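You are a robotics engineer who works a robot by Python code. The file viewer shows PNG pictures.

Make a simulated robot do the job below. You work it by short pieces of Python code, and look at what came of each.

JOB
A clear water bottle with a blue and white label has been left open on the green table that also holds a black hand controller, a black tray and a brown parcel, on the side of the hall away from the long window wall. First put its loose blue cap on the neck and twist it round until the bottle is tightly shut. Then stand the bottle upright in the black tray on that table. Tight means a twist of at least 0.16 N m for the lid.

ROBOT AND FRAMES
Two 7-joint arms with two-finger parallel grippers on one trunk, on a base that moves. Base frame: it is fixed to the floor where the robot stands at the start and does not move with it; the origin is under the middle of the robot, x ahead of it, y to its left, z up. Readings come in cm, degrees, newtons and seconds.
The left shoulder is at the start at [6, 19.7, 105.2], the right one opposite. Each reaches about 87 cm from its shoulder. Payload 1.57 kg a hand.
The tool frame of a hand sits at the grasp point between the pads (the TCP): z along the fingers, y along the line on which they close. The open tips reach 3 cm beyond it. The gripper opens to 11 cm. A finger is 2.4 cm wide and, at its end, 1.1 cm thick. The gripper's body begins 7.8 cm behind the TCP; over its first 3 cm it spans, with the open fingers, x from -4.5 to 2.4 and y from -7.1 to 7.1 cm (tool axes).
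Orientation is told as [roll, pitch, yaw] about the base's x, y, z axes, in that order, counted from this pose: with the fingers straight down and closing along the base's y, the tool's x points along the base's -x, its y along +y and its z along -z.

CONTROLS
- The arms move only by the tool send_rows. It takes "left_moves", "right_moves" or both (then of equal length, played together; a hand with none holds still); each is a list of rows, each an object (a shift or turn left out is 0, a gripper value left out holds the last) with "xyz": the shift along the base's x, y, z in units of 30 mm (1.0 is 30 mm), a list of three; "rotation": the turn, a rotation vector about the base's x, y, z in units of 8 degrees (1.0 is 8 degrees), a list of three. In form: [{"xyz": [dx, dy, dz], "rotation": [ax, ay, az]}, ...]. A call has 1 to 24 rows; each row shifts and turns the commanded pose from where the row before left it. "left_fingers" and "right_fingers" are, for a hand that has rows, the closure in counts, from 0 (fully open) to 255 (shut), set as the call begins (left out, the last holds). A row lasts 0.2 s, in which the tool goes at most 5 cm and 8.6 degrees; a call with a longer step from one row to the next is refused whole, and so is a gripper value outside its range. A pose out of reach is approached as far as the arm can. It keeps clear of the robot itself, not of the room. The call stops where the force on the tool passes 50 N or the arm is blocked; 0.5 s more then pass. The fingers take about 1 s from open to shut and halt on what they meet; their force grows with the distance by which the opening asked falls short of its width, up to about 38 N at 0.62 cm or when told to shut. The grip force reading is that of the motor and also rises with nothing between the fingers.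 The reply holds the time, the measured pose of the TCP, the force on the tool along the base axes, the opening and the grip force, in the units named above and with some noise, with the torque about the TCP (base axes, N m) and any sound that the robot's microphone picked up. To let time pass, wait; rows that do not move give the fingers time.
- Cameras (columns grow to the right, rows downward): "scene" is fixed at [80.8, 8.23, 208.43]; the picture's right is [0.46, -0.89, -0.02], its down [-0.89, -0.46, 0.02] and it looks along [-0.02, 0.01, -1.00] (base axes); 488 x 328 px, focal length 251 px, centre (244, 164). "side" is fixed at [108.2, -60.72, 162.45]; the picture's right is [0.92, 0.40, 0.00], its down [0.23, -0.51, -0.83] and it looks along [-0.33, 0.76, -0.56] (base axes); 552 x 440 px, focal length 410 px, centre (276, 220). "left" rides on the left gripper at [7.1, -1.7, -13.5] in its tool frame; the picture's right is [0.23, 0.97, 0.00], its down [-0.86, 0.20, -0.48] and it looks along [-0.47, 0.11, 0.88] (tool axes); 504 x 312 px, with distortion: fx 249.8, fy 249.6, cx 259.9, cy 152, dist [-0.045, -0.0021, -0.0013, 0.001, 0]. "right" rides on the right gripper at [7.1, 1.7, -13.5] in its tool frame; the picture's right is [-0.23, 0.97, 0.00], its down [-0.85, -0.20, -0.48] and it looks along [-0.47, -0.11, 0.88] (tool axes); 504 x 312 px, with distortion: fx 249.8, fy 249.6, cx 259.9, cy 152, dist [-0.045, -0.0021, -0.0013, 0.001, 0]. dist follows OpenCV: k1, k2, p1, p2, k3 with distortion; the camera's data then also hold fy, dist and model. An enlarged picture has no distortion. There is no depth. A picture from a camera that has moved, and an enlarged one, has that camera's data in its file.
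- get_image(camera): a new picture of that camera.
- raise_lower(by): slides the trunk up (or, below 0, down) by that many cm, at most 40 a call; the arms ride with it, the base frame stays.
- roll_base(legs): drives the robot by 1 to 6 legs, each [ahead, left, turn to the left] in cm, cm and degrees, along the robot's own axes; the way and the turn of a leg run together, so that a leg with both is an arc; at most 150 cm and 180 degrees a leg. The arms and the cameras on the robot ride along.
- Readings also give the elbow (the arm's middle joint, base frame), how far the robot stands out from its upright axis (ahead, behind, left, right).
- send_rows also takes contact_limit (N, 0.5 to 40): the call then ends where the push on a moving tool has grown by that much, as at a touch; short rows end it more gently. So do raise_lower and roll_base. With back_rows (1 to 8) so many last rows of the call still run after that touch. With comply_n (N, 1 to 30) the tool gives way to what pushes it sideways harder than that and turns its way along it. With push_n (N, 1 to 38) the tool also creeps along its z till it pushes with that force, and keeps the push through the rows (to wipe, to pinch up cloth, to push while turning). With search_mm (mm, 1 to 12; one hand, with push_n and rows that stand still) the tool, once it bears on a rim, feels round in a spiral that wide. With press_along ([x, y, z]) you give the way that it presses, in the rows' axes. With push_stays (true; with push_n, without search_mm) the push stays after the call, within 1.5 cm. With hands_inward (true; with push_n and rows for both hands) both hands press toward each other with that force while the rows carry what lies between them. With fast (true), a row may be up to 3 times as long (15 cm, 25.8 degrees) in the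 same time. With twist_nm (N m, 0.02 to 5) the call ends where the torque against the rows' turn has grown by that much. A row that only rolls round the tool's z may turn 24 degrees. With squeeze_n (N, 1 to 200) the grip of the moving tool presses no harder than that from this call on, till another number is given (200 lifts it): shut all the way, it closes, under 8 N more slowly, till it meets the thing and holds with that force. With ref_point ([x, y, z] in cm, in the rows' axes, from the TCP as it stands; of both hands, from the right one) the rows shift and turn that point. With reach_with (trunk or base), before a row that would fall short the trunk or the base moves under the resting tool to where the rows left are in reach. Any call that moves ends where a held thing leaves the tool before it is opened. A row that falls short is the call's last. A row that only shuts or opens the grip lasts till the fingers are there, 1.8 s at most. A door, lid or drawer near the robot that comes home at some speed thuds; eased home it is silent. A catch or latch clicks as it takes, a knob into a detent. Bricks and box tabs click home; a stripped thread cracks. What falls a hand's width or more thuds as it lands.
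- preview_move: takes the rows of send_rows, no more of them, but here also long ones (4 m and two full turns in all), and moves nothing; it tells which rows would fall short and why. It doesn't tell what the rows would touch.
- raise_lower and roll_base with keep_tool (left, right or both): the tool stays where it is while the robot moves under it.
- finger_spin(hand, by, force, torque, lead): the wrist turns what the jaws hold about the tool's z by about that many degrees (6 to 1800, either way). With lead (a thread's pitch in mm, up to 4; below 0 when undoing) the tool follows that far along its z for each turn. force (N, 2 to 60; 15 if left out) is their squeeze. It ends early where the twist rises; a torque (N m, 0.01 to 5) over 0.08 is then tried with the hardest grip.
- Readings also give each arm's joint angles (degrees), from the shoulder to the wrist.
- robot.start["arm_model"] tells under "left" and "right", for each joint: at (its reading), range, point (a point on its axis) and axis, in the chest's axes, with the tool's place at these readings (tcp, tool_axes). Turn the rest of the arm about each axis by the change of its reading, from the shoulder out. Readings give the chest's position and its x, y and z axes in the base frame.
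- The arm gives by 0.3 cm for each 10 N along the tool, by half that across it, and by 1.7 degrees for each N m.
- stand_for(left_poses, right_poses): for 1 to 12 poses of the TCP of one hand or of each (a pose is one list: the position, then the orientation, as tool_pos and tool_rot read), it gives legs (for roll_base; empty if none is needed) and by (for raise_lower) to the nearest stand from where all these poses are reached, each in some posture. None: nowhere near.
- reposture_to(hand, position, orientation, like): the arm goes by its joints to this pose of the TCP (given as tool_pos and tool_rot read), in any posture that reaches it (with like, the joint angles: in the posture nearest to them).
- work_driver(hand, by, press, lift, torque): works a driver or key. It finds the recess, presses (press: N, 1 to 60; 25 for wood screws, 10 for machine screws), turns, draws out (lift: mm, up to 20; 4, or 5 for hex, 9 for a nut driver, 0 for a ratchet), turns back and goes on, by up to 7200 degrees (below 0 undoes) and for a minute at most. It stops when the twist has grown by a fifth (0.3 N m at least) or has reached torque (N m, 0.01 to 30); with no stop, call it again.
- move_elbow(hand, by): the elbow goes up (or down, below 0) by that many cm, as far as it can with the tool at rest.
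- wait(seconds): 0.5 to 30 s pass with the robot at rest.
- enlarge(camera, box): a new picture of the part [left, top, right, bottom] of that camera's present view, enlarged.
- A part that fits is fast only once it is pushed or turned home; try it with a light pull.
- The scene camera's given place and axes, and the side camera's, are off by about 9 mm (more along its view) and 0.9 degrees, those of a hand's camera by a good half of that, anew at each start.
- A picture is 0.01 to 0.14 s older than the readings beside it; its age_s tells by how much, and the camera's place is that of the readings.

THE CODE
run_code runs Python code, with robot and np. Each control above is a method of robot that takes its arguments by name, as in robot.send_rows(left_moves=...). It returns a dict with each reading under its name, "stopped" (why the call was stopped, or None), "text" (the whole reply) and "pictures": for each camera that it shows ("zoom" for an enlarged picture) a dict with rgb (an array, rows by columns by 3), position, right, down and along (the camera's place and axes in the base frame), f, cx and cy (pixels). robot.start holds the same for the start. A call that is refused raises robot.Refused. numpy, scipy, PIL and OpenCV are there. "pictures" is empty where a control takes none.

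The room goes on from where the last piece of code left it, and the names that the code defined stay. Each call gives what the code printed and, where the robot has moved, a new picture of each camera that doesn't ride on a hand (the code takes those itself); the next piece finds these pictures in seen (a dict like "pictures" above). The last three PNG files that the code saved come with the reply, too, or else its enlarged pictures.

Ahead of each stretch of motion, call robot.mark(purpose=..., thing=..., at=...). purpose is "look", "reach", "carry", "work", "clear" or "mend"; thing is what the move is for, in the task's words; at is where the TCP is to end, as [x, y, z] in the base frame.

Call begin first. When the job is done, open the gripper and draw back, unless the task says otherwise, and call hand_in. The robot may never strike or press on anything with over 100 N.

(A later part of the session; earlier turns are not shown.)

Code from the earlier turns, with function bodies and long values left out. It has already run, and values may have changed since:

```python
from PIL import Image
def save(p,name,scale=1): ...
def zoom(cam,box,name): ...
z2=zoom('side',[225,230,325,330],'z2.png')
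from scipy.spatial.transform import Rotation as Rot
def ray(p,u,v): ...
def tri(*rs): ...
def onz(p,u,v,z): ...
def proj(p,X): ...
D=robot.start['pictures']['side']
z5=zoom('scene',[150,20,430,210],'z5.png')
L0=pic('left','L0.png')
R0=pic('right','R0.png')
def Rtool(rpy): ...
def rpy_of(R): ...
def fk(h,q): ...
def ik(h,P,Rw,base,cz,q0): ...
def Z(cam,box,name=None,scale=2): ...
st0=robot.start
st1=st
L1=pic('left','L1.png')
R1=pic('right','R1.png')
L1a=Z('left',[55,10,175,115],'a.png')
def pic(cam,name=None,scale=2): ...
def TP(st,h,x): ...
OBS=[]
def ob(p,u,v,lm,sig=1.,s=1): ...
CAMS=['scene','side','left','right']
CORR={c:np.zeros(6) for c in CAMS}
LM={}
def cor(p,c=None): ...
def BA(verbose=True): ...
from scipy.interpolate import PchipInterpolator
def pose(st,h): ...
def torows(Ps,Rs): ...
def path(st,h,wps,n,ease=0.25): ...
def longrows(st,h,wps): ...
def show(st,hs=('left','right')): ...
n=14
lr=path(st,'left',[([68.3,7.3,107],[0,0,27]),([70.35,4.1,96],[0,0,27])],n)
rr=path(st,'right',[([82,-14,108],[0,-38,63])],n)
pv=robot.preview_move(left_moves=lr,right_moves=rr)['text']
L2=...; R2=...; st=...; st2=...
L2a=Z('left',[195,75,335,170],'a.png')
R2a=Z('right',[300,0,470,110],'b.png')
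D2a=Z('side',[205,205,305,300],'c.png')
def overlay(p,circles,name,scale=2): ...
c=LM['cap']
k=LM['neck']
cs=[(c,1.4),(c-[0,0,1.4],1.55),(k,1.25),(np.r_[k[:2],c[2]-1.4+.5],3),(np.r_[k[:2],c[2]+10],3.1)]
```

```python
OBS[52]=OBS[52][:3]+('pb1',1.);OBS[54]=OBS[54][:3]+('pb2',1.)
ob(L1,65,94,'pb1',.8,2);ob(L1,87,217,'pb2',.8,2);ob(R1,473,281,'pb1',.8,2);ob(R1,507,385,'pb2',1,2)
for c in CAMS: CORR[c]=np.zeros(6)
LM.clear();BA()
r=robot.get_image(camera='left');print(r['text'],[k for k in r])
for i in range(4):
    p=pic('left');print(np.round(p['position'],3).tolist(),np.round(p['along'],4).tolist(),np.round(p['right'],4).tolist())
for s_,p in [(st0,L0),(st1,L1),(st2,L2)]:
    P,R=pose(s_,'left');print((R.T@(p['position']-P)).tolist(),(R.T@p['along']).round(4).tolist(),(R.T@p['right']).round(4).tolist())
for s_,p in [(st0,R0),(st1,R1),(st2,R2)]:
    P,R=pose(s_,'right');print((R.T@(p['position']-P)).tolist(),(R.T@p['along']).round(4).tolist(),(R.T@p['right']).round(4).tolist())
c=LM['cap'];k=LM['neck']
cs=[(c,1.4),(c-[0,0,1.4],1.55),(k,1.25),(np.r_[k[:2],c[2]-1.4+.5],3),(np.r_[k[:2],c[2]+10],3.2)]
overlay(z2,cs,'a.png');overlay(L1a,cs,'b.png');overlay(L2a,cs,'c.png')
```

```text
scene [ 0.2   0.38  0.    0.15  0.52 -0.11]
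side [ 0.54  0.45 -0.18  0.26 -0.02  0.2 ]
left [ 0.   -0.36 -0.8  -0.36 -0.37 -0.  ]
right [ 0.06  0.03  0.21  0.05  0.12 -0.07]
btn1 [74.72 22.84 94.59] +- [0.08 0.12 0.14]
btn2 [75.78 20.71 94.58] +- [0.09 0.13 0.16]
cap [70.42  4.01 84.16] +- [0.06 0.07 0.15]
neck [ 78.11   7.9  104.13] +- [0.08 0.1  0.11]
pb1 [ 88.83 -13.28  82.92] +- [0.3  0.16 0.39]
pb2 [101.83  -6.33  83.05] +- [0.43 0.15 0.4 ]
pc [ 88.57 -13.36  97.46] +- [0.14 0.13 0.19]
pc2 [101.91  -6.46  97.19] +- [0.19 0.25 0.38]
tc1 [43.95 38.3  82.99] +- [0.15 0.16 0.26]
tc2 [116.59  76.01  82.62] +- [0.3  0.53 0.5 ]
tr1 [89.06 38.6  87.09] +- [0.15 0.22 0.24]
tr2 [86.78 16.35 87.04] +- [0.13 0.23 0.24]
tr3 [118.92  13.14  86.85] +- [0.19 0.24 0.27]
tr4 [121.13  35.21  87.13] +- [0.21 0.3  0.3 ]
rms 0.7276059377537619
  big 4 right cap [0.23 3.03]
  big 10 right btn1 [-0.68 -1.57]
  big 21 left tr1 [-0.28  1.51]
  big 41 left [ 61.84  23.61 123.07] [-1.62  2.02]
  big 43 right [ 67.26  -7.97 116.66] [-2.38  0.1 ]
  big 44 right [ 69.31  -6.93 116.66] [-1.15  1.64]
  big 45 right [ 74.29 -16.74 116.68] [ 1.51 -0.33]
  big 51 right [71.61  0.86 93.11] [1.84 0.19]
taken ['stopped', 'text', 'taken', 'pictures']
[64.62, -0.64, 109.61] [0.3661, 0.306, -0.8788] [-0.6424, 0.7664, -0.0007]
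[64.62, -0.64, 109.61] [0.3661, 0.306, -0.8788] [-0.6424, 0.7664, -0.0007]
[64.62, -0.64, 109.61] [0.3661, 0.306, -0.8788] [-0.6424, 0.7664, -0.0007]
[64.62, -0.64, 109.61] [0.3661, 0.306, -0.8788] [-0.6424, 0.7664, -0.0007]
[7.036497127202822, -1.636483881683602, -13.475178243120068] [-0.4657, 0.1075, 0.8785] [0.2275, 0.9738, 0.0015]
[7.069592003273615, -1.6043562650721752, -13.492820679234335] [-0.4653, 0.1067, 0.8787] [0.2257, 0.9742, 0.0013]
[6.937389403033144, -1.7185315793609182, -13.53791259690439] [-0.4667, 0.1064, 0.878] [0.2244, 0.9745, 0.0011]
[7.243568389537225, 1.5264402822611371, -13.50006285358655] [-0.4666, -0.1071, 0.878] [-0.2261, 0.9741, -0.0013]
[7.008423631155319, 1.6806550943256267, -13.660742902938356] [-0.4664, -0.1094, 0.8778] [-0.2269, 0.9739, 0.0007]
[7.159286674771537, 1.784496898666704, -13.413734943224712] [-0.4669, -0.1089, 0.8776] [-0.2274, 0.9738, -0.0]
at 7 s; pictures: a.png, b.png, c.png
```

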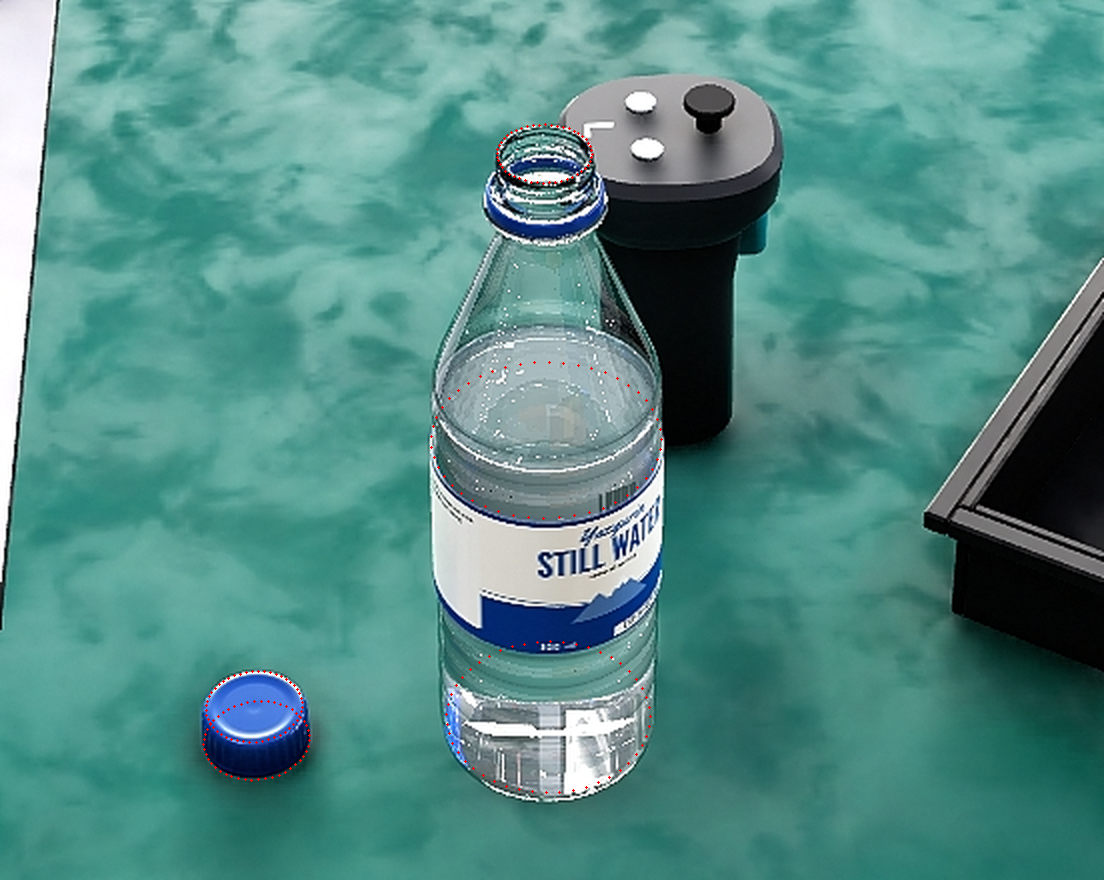

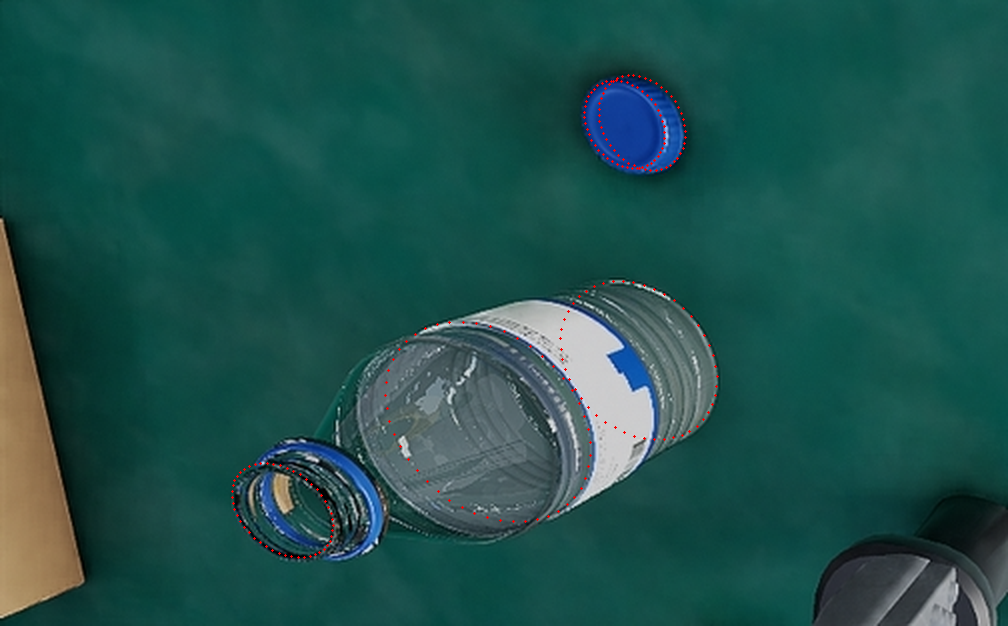

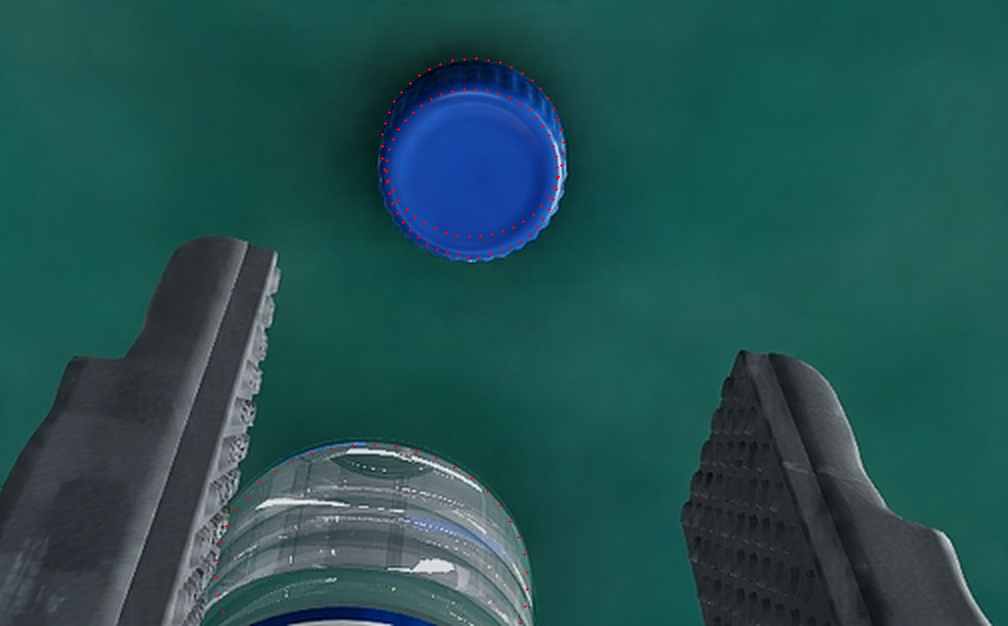

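```python
def mount(h):
    s=1 if h=='left' else -1;a=np.radians(13.08)
    al=np.array([-0.4787*np.cos(a),s*0.4787*np.sin(a),0.878]);al/=np.linalg.norm(al);rt=np.array([s*np.sin(a),np.cos(a),0])
    return np.array([7.12,-s*1.66,-13.5]),np.array([rt,np.cross(al,rt),al]).T
def refine(pl,pr):
    o={}
    for h,p in (('left',pl),('right',pr)):
        t,M=mount(h);R=Rot.from_matrix(np.array([p['right'],p['down'],p['along']]).T@M.T).as_matrix()
        o[h+'_tool_pos']=np.array(p['position'])-R@t;o[h+'_tool_rot']=rpy_of(R)
    return o
def now():
    o=refine(pic('left'),pic('right'));print(o);return o
f0,f1,f2=refine(L0,R0),refine(L1,R1),refine(L2,R2);print(f0,f1,f2,sep='\n')
def retool(i,so,sn,h):
    P,R=pose(so,h);o=OBS[i];OBS[i]=o[:3]+(TP(sn,h,R.T@(o[3]-P)),o[4])
for i in (31,32,36,37): retool(i,st0,f0,'left')
for i in (33,34): retool(i,st0,f0,'right')
for i in (35,42,43,44,45): retool(i,st1,f1,'right')
for i in (38,39,40,41): retool(i,st1,f1,'left')
for i in (47,48,49,50,51): retool(i,st2,f2,'left')
OBS[4]=OBS[4][:4]+(5,);OBS[41]=OBS[41][:4]+(5,)
BA()
```

```text
{'left_tool_pos': array([ 43.28,  29.64, 126.09]), 'left_tool_rot': array([ 0.  , -0.07,  0.07]), 'right_tool_pos': array([ 36.12, -12.  , 119.75]), 'right_tool_rot': array([-0.03,  0.08,  0.02])}
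{'left_tool_pos': array([ 58.34,  28.02, 126.01]), 'left_tool_rot': array([ 0.01,  0.07, 26.97]), 'right_tool_pos': array([ 70.88, -12.29, 119.78]), 'right_tool_rot': array([-0.15,  0.08, 26.87])}
{'left_tool_pos': array([70.21,  4.04, 96.1 ]), 'left_tool_rot': array([-0.06,  0.08, 26.89]), 'right_tool_pos': array([ 81.98, -13.96, 108.22]), 'right_tool_rot': array([ -0.05, -38.05,  63.12])}
scene [ 0.07  0.36 -0.05  0.18  0.62 -0.15]
side [ 0.67  0.1  -0.4   0.07 -0.05  0.12]
left [-0.07 -0.24 -0.72 -0.28 -0.42 -0.01]
right [ 0.11  0.21  0.33  0.14  0.   -0.27]
btn1 [74.82 22.81 94.59] +- [0.08 0.12 0.15]
btn2 [75.88 20.68 94.6 ] +- [0.09 0.13 0.16]
cap [70.56  3.97 84.21] +- [0.06 0.07 0.15]
neck [ 78.2    7.9  104.19] +- [0.08 0.1  0.11]
pb1 [ 88.95 -13.3   82.94] +- [0.3  0.16 0.4 ]
pb2 [101.89  -6.34  83.1 ] +- [0.43 0.16 0.4 ]
pc [ 88.68 -13.32  97.56] +- [0.14 0.13 0.19]
pc2 [102.07  -6.45  97.29] +- [0.19 0.25 0.38]
tc1 [44.05 38.22 82.91] +- [0.15 0.16 0.26]
tc2 [116.73  76.07  82.52] +- [0.31 0.53 0.5 ]
tr1 [89.18 38.58 87.08] +- [0.15 0.22 0.24]
tr2 [86.91 16.33 87.07] +- [0.13 0.23 0.25]
tr3 [119.11  13.17  86.92] +- [0.19 0.24 0.27]
tr4 [121.29  35.24  87.17] +- [0.21 0.31 0.3 ]
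rms 0.5228268126210645
  big 21 left tr1 [-0.2   1.61]
  big 43 right [ 67.37  -7.92 116.82] [-1.51  0.05]
  big 44 right [ 69.42  -6.88 116.82] [-0.34  1.87]
at 7 s; pictures: none, as the robot has not moved
```

```python
robot.mark(purpose='reach',thing='blue cap',at=[70.56,3.97,86.2])
lr=path(f2,'left',[([70.56,3.97,86.2],[0,0,27])],9,ease=.4)
st=robot.send_rows(left_moves=lr);show(st,('left',));f3=now()
L3a=Z('left',[195,85,335,180],'a.png');R3a=Z('right',[300,0,470,110],'b.png');D3a=Z('side',[205,235,305,330],'c.png')
```

```text
left max step 1.82 0.03
t 9.1 stopped None
  left_tool_pos: [70.58, 4.02, 86.17]
  left_tool_rot: [0.2, -0.1, 27.0]
  left_force: [0.0, 0.6, 1.3]
  left_torque: [0.02, -0.02, 0.02]
  left_gripper_width: 5.21
  left_grip_force: 0.0
  left_joint angles: [-14.6, 28.0, 12.2, 110.2, -8.6, 42.6, 31.8]
  left_elbow: [46.91, 5.67, 130.93]
  left joints allow a turn about the tool's z of: [250.0, -80.0]
  chest position: [33.17, -18.03, 105.12]
{'left_tool_pos': array([70.61,  3.93, 86.19]), 'left_tool_rot': array([ 0.03, -0.1 , 27.06]), 'right_tool_pos': array([ 81.99, -13.97, 108.22]), 'right_tool_rot': array([ -0.05, -38.04,  63.15])}
at 9 s; pictures: scene, side, a.png, b.png, c.png
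```

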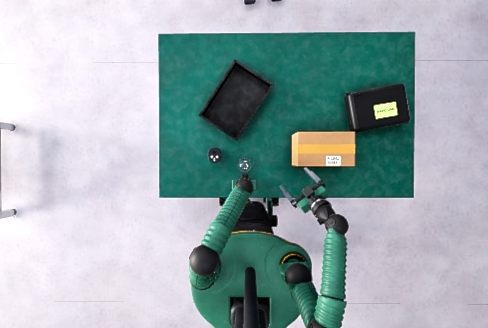

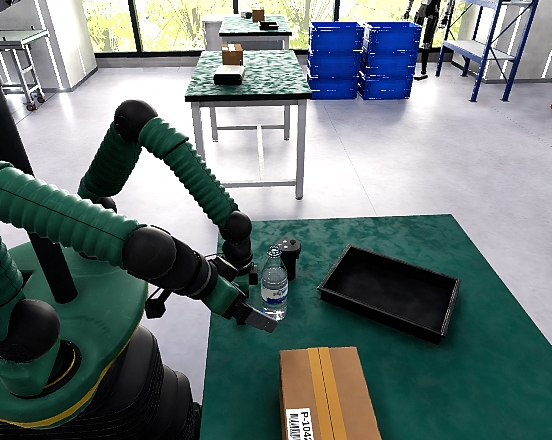

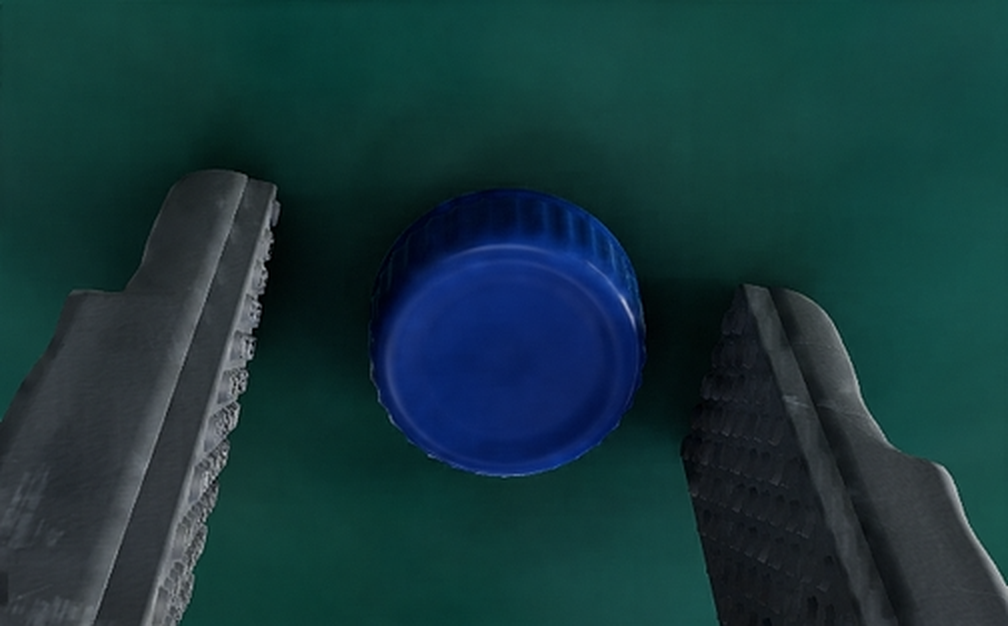

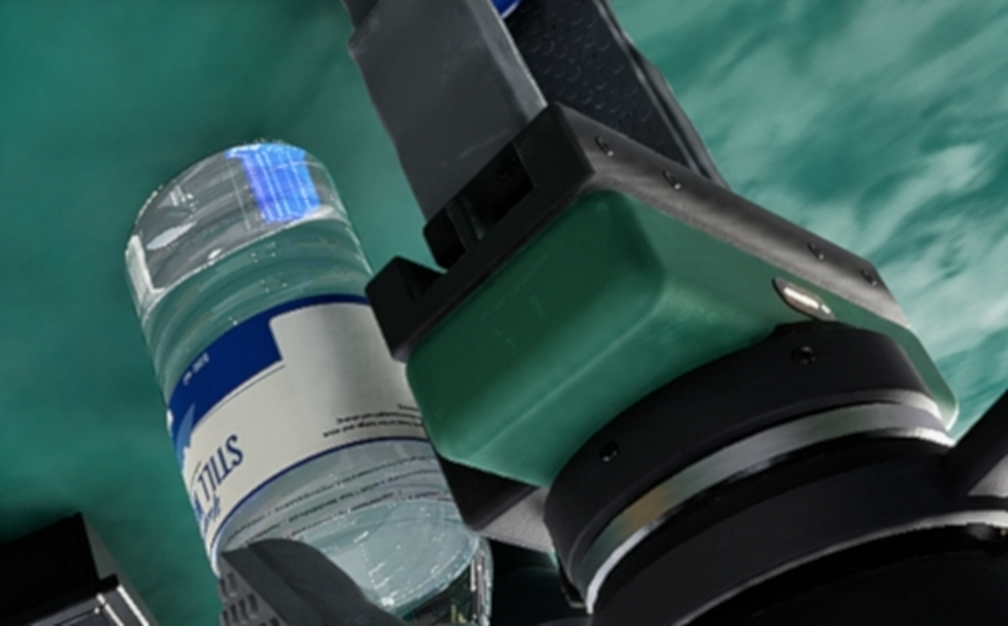

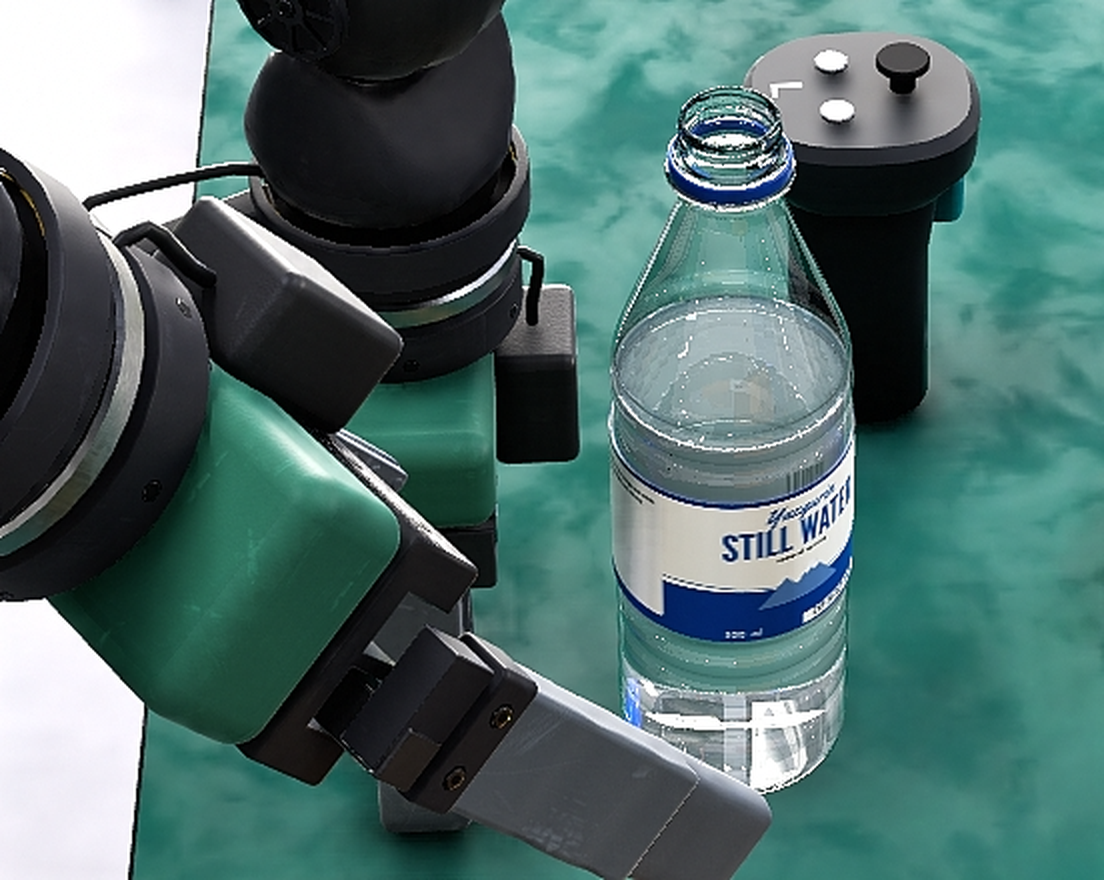

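```python
print(proj(cor(L3a),LM['cap'])*2)
ob(L3a,503,361,'cap',1.5,2);ob(D3a,424,831,TP(f3,'left',[0,-3.6,3]),2,2)
BA()
P,R=pose(f3,'left');print('cap top in tool',R.T@(LM['cap']-P))
c=LM['cap'];overlay(L3a,[(c,1.4),(c-[0,0,1.3],1.55),(c,0.02)],'a.png')
```

```text
[495.03 361.87]
scene [ 0.09  0.34  0.04  0.16  0.59 -0.16]
side [ 0.66  0.19 -0.26  0.14 -0.06  0.1 ]
left [-0.09 -0.22 -0.73 -0.26 -0.35  0.01]
right [ 0.09  0.2   0.35  0.13  0.09 -0.27]
btn1 [74.78 22.82 94.65] +- [0.07 0.11 0.13]
btn2 [75.84 20.7  94.66] +- [0.08 0.12 0.15]
cap [70.52  4.01 84.25] +- [0.05 0.06 0.12]
neck [ 78.16   7.93 104.21] +- [0.07 0.09 0.1 ]
pb1 [ 88.92 -13.25  82.95] +- [0.29 0.16 0.38]
pb2 [101.86  -6.3   83.08] +- [0.42 0.15 0.39]
pc [ 88.65 -13.29  97.59] +- [0.13 0.12 0.19]
pc2 [102.    -6.4   97.31] +- [0.18 0.24 0.38]
tc1 [44.02 38.25 82.99] +- [0.14 0.16 0.24]
tc2 [116.6   76.02  82.63] +- [0.29 0.51 0.49]
tr1 [89.11 38.59 87.14] +- [0.14 0.21 0.23]
tr2 [86.85 16.35 87.12] +- [0.12 0.22 0.24]
tr3 [119.    13.21  86.98] +- [0.16 0.23 0.26]
tr4 [121.17  35.25  87.25] +- [0.18 0.3  0.29]
rms 0.5553724694165398
  big 21 left tr1 [-0.24  1.66]
  big 31 side [ 43.28  35.14 123.09] [ 1.63 -0.2 ]
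  big 44 right [ 69.42  -6.88 116.82] [-0.3   1.89]
cap top in tool [0.05 0.12 1.94]
at 9 s; pictures: a.png
```

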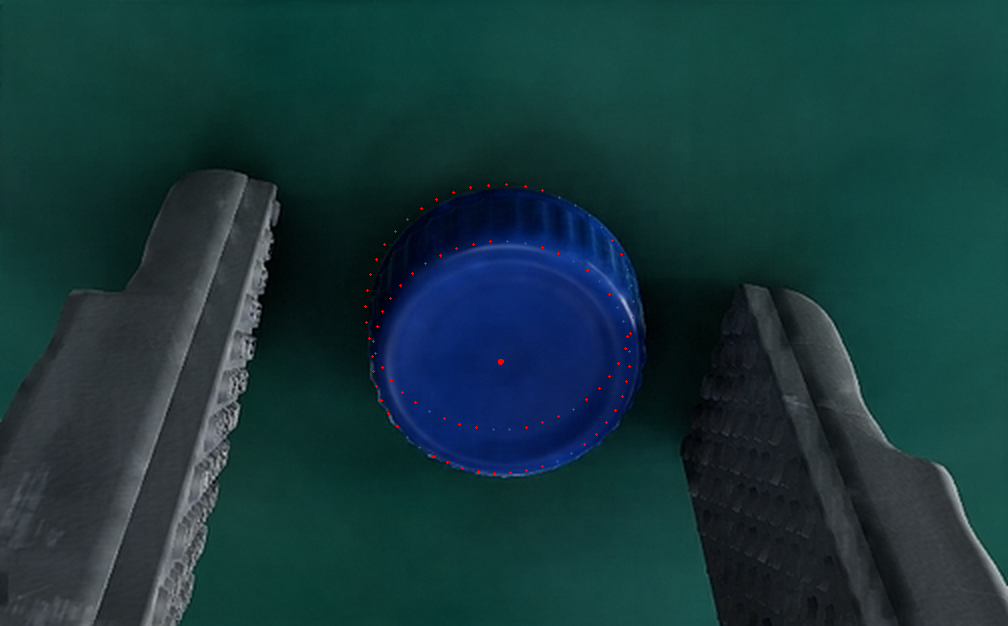

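```python
robot.mark(purpose='reach',thing='blue cap',at=[70.6,3.95,86.2])
st=robot.send_rows(left_moves=[{'xyz':[0,0,0]}],left_fingers=255,squeeze_n=25);show(st,('left',));f4=now()
L4a=Z('left',[195,85,335,180],'a.png')
```

```text
t 10.5 stopped None
  left_tool_pos: [70.8, 4.01, 86.09]
  left_tool_rot: [-0.3, 0.1, 27.0]
  left_force: [1.3, -0.7, 0.8]
  left_mean force: [0.25, -0.29, 0.41]
  left_torque: [0.0, -0.01, 0.01]
  left_gripper_width: 3.1
  left_grip_force: 22.7
  left_joint angles: [-14.1, 28.0, 12.5, 110.1, -8.1, 42.7, 31.2]
  left_elbow: [46.55, 5.41, 131.27]
  left joints allow a turn about the tool's z of: [250.0, -80.0]
  chest position: [33.17, -18.04, 105.13]
{'left_tool_pos': array([70.75,  4.06, 86.31]), 'left_tool_rot': array([-0.33,  0.16, 27.07]), 'right_tool_pos': array([ 81.99, -13.98, 108.21]), 'right_tool_rot': array([ -0.05, -38.04,  63.14])}
at 11 s; pictures: scene, side, a.png
```

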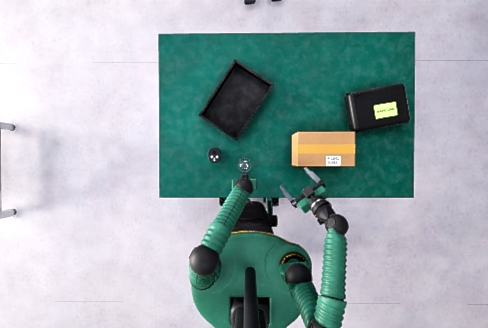

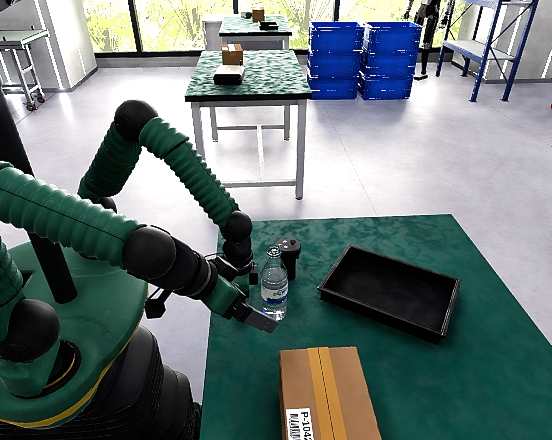

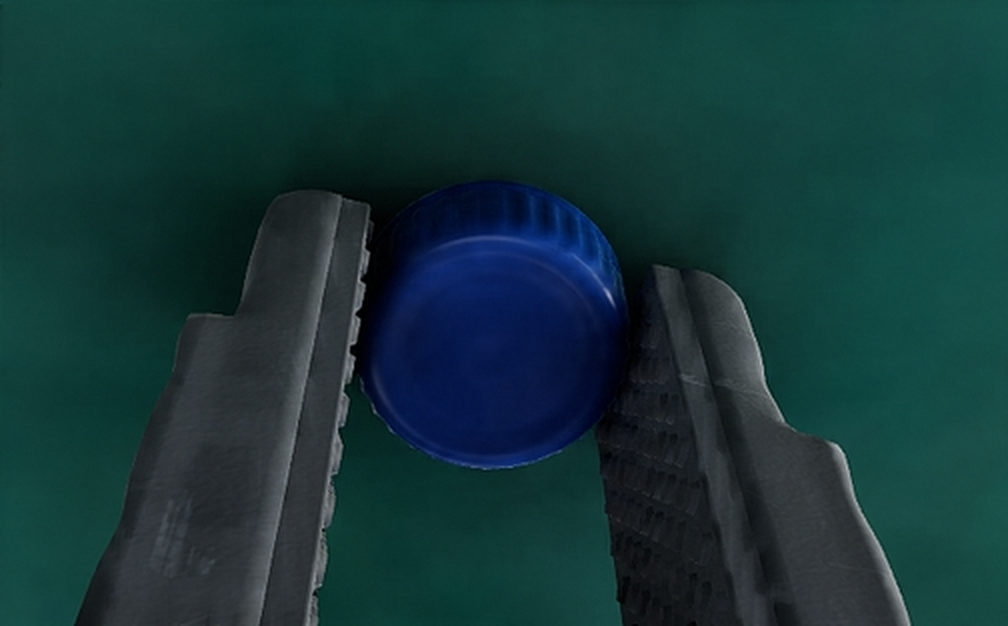

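```python
def intool(p,u,v,f,h,z):
    P,R=pose(f,h);o,d=ray(cor(p),u,v);o=R.T@(o-P);d=R.T@d;return o+d*(z-o[2])/d[2]
print('cap in tool',intool(L4a,245,176,f4,'left',2.02))
def easeu(n,e):
    t=(np.arange(n)+.5)/n;v=np.minimum(1,np.minimum(t,1-t)/e);u=np.r_[0,np.cumsum(v)];return u/u[-1]
n=24;P0,Rl=pose(f4,'left');K=LM['neck'].copy()
ts=[0,1,4,8,13,19,23,24]
Ps=PchipInterpolator(ts,[P0,P0+[-.05,-.03,.7],[70.1,3.75,94],[70.1,3.75,105],[72.3,4.9,112.5],[77,7.3,113],[K[0]-.02,K[1]-.01,111.6],[K[0],K[1],111.5]])(np.arange(n+1))
u=np.r_[np.zeros(6),easeu(18,.14)];rv=Rot.from_matrix(Rtool([0,0,155])@Rl.T).as_rotvec()
lr=torows(Ps,[Rot.from_rotvec(x*rv).as_matrix()@Rl for x in u])
print(max(np.linalg.norm(r['rotation'])*8 for r in lr),Ps[5:10])
d=np.array([np.cos(np.radians(80)),np.sin(np.radians(80)),0]);G=np.r_[K[:2],92.5]
rr=[{'xyz':[0,0,0]}]*6+path(f4,'right',[(G-9*d+[0,0,4.5],[0,-63,79]),(G,[0,-65,80])],18,ease=.3)
pv=robot.preview_move(left_moves=lr,right_moves=rr)['text'];print(pv)
if 'every row' in pv:
    robot.mark(purpose='carry',thing='blue cap',at=[round(K[0],1),round(K[1],1),111.5])
    st=robot.send_rows(left_moves=lr,right_moves=rr);show(st);f5=now()
    L5a=Z('left',[195,75,335,170],'a.png');R5=pic('right','b.png');D5a=Z('side',[230,215,322,290],'c.png')
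```

```text
cap in tool [ 0.1  -0.02  2.02]
8.21541408308664 [[ 70.1    3.75  96.76]
 [ 70.1    3.75  99.77]
 [ 70.1    3.75 102.65]
 [ 70.1    3.75 105.  ]
 [ 70.24   3.82 107.01]]
right max step 2.3 4.53
every row is in reach
t 16.3 stopped None
  left_tool_pos: [78.07, 7.75, 111.49]
  left_tool_rot: [0.6, -0.2, 154.7]
  left_force: [-0.2, -0.1, 0.1]
  left_torque: [-0.02, 0.05, 0.01]
  left_gripper_width: 3.1
  left_grip_force: 22.0
  left_joint angles: [-23.3, 28.6, -5.0, 58.5, 2.7, 93.3, 146.8]
  left_elbow: [47.47, 3.82, 130.85]
  right_tool_pos: [78.03, 7.57, 92.46]
  right_tool_rot: [0.1, -64.6, 79.6]
  right_force: [0.7, -0.1, -0.4]
  right_torque: [-0.03, 0.03, -0.03]
  right_gripper_width: 11.03
  right_grip_force: 0.0
  right_joint angles: [-21.8, 29.8, -14.7, 130.0, 125.8, 56.2, -156.5]
  right_elbow: [60.14, -19.64, 130.27]
  left joints allow a turn about the tool's z of: [340.0, -20.0]
  right joints allow a turn about the tool's z of: [360.0, -10.0]
  chest position: [33.46, -17.9, 105.06]
{'left_tool_pos': array([ 78.05,   7.87, 111.43]), 'left_tool_rot': array([  0.52,  -0.21, 154.73]), 'right_tool_pos': array([78.16,  7.61, 92.42]), 'right_tool_rot': array([  0.18, -64.65,  79.57])}
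at 16 s; pictures: scene, side, a.png, b.png, c.png
```

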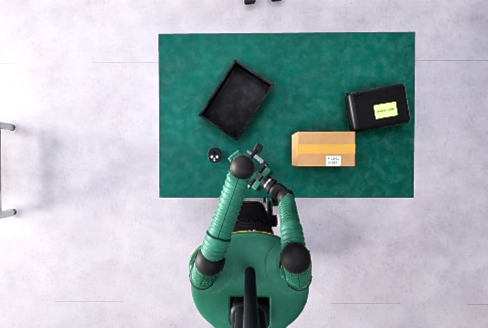

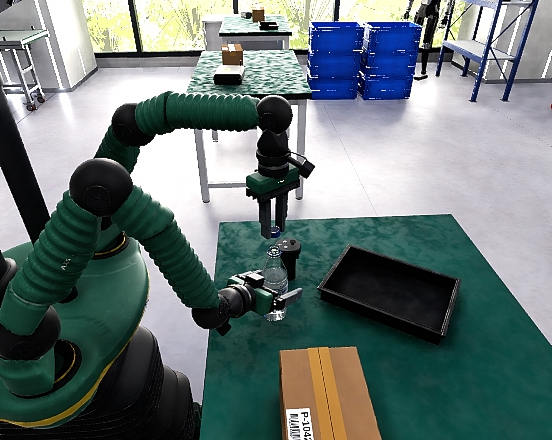

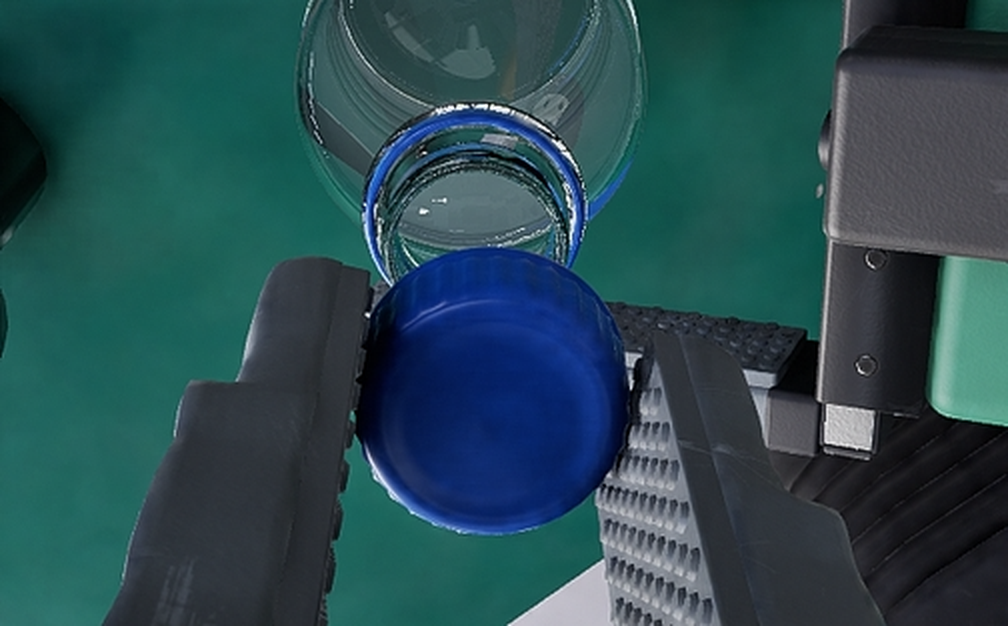

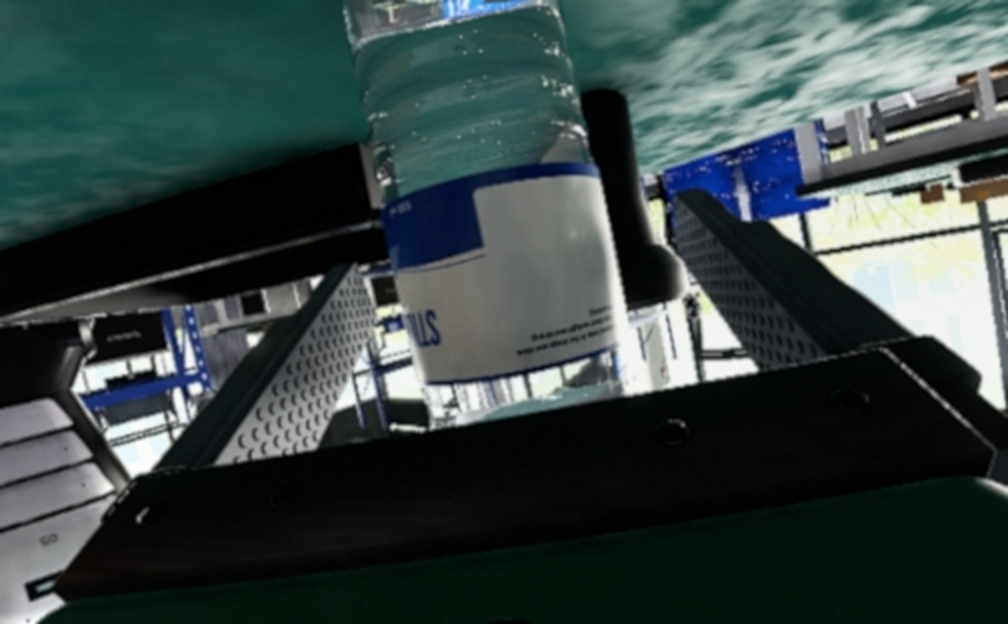

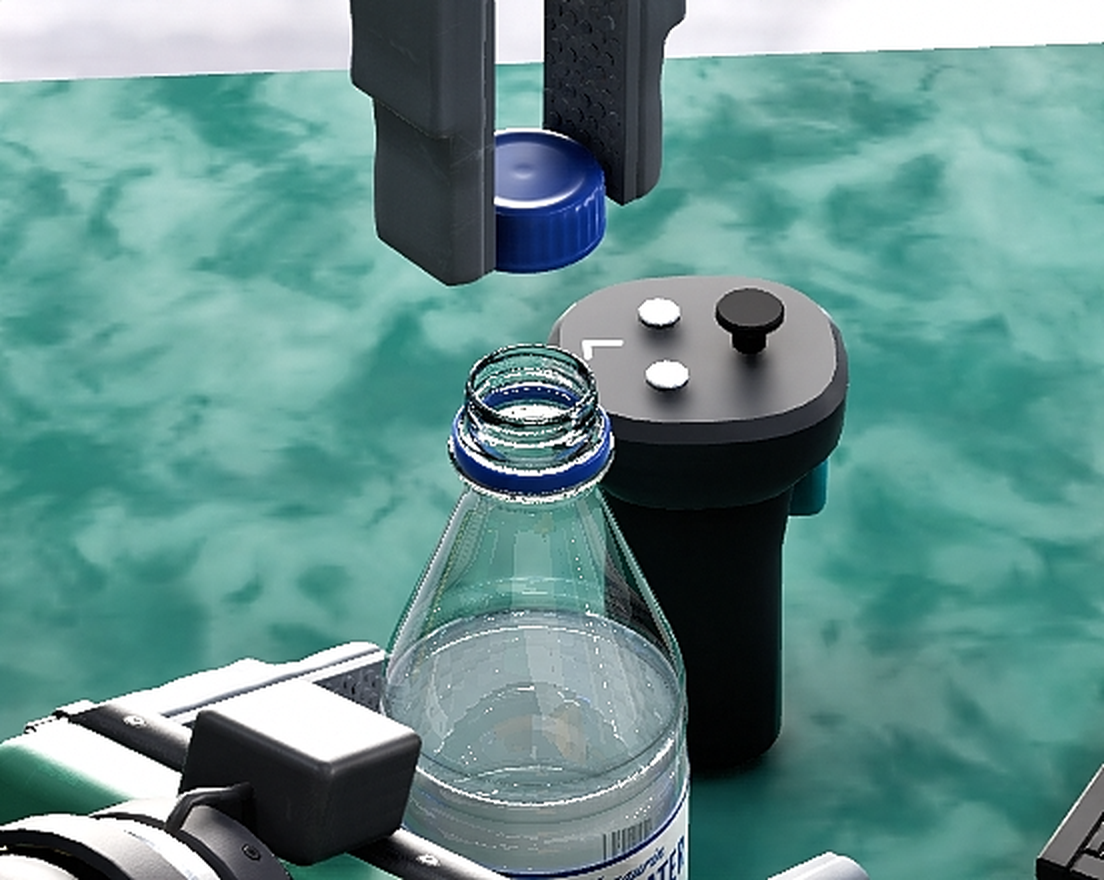

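```python
CT=np.array([0.1,-0.0,2.02])
print('cap pred',proj(cor(D5a),TP(f5,'left',CT))*2,'neck pred',proj(cor(D5a),K)*2,proj(cor(L5a),K)*2)
q=cor(R5);a=[ray(q,200,145)[1],ray(q,307.5,127.5)[1]];az=[np.arctan2(x[1],x[0]) for x in a]
dist=3.22/np.sin(abs(az[1]-az[0])/2);bc=q['position'][:2]+dist*np.array([np.cos(np.mean(az)),np.sin(np.mean(az))]);print('bottle from right cam',bc,K)
P,R=pose(f5,'right');print(R.T@(np.r_[bc,P[2]]-P),R.T@(np.r_[K[:2],P[2]]-P),R[:,1])
c=TP(f5,'left',CT)
cs=[(c,1.4),(c-[0,0,1.3],1.55),(K,1.25),(K-[0,0,1.7],1.62)]
overlay(L5a,cs,'a.png');overlay(D5a,cs,'b.png')
```

```text
cap pred [524.99 168.  ] neck pred [530.56 381.03] [477.61 250.65]
bottle from right cam [78.3   7.71] [ 78.16   7.93 104.21]
[-0.05 -0.11  0.11] [-0.14  0.06  0.29] [-0.98  0.18  0.  ]
at 16 s; pictures: a.png, b.png
```

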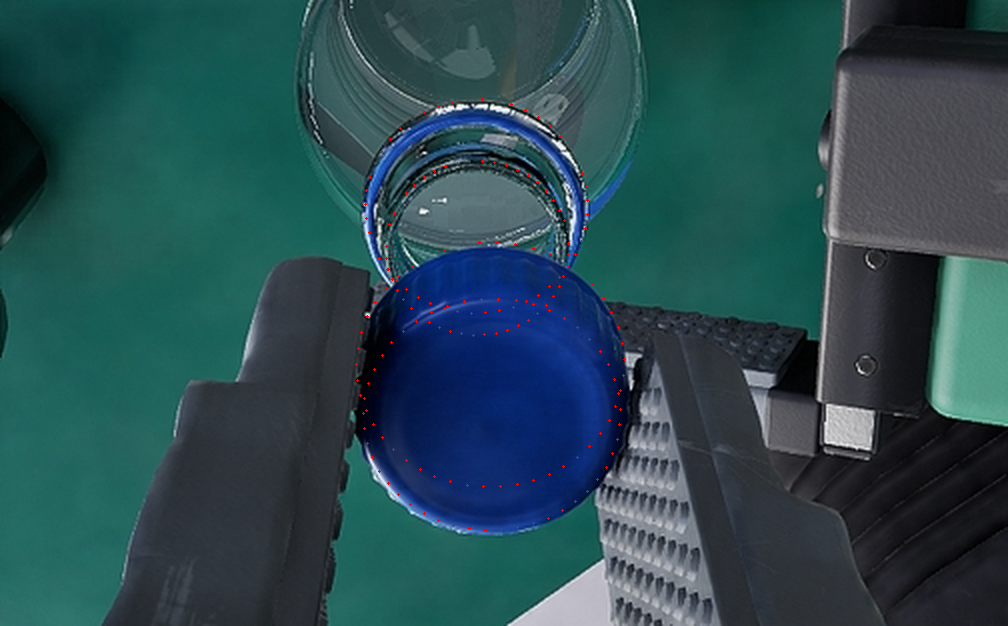

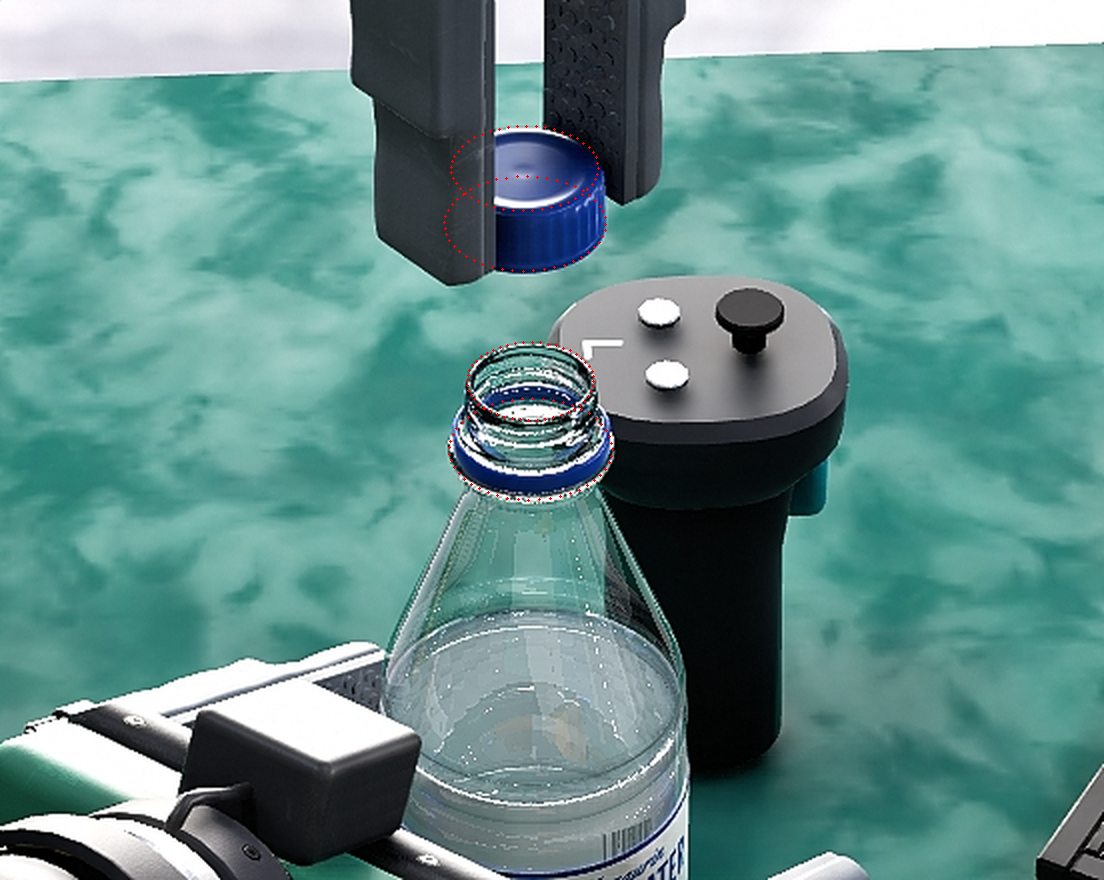

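```python
robot.mark(purpose='reach',thing='water bottle',at=[78.2,7.7,92.4])
st=robot.send_rows(right_moves=[{'xyz':[0,0,0]}],right_fingers=255,squeeze_n=18);show(st);f6=now()
L6a=Z('left',[195,75,335,170]);R6=pic('right','c.png');D6a=Z('side',[230,215,322,290])
c=TP(f6,'left',CT);cs=[(c,1.4),(c-[0,0,1.3],1.55),(K,1.25),(K-[0,0,1.7],1.62)]
overlay(L6a,cs,'a.png');overlay(D6a,cs,'b.png')
```

```text
t 19.2 stopped None
  left_tool_pos: [78.11, 7.73, 111.48]
  left_tool_rot: [0.6, -0.3, 154.7]
  left_force: [0.1, -0.4, -0.4]
  left_mean force: [-0.18, -0.01, 0.09]
  left_torque: [0.0, 0.01, 0.01]
  left_gripper_width: 3.1
  left_grip_force: 22.1
  left_joint angles: [-23.3, 28.6, -5.0, 58.5, 2.7, 93.3, 146.8]
  left_elbow: [47.47, 3.82, 130.85]
  right_tool_pos: [78.12, 7.67, 92.39]
  right_tool_rot: [-0.1, -64.9, 79.7]
  right_force: [1.9, -0.3, 0.1]
  right_mean force: [0.13, -0.06, -0.02]
  right_torque: [0.02, -0.13, -0.02]
  right_gripper_width: 6.28
  right_grip_force: 15.1
  right_joint angles: [-21.7, 30.1, -14.6, 130.2, 126.3, 56.8, -157.1]
  right_elbow: [60.3, -19.74, 130.41]
  right joints allow a turn about the tool's z of: [360.0, -10.0]
  chest position: [33.5, -17.91, 105.06]
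{'left_tool_pos': array([ 78.09,   7.85, 111.42]), 'left_tool_rot': array([  0.52,  -0.24, 154.71]), 'right_tool_pos': array([78.2 ,  7.58, 92.32]), 'right_tool_rot': array([  0.11, -65.  ,  79.55])}
at 19 s; pictures: scene, side, c.png, a.png, b.png
```

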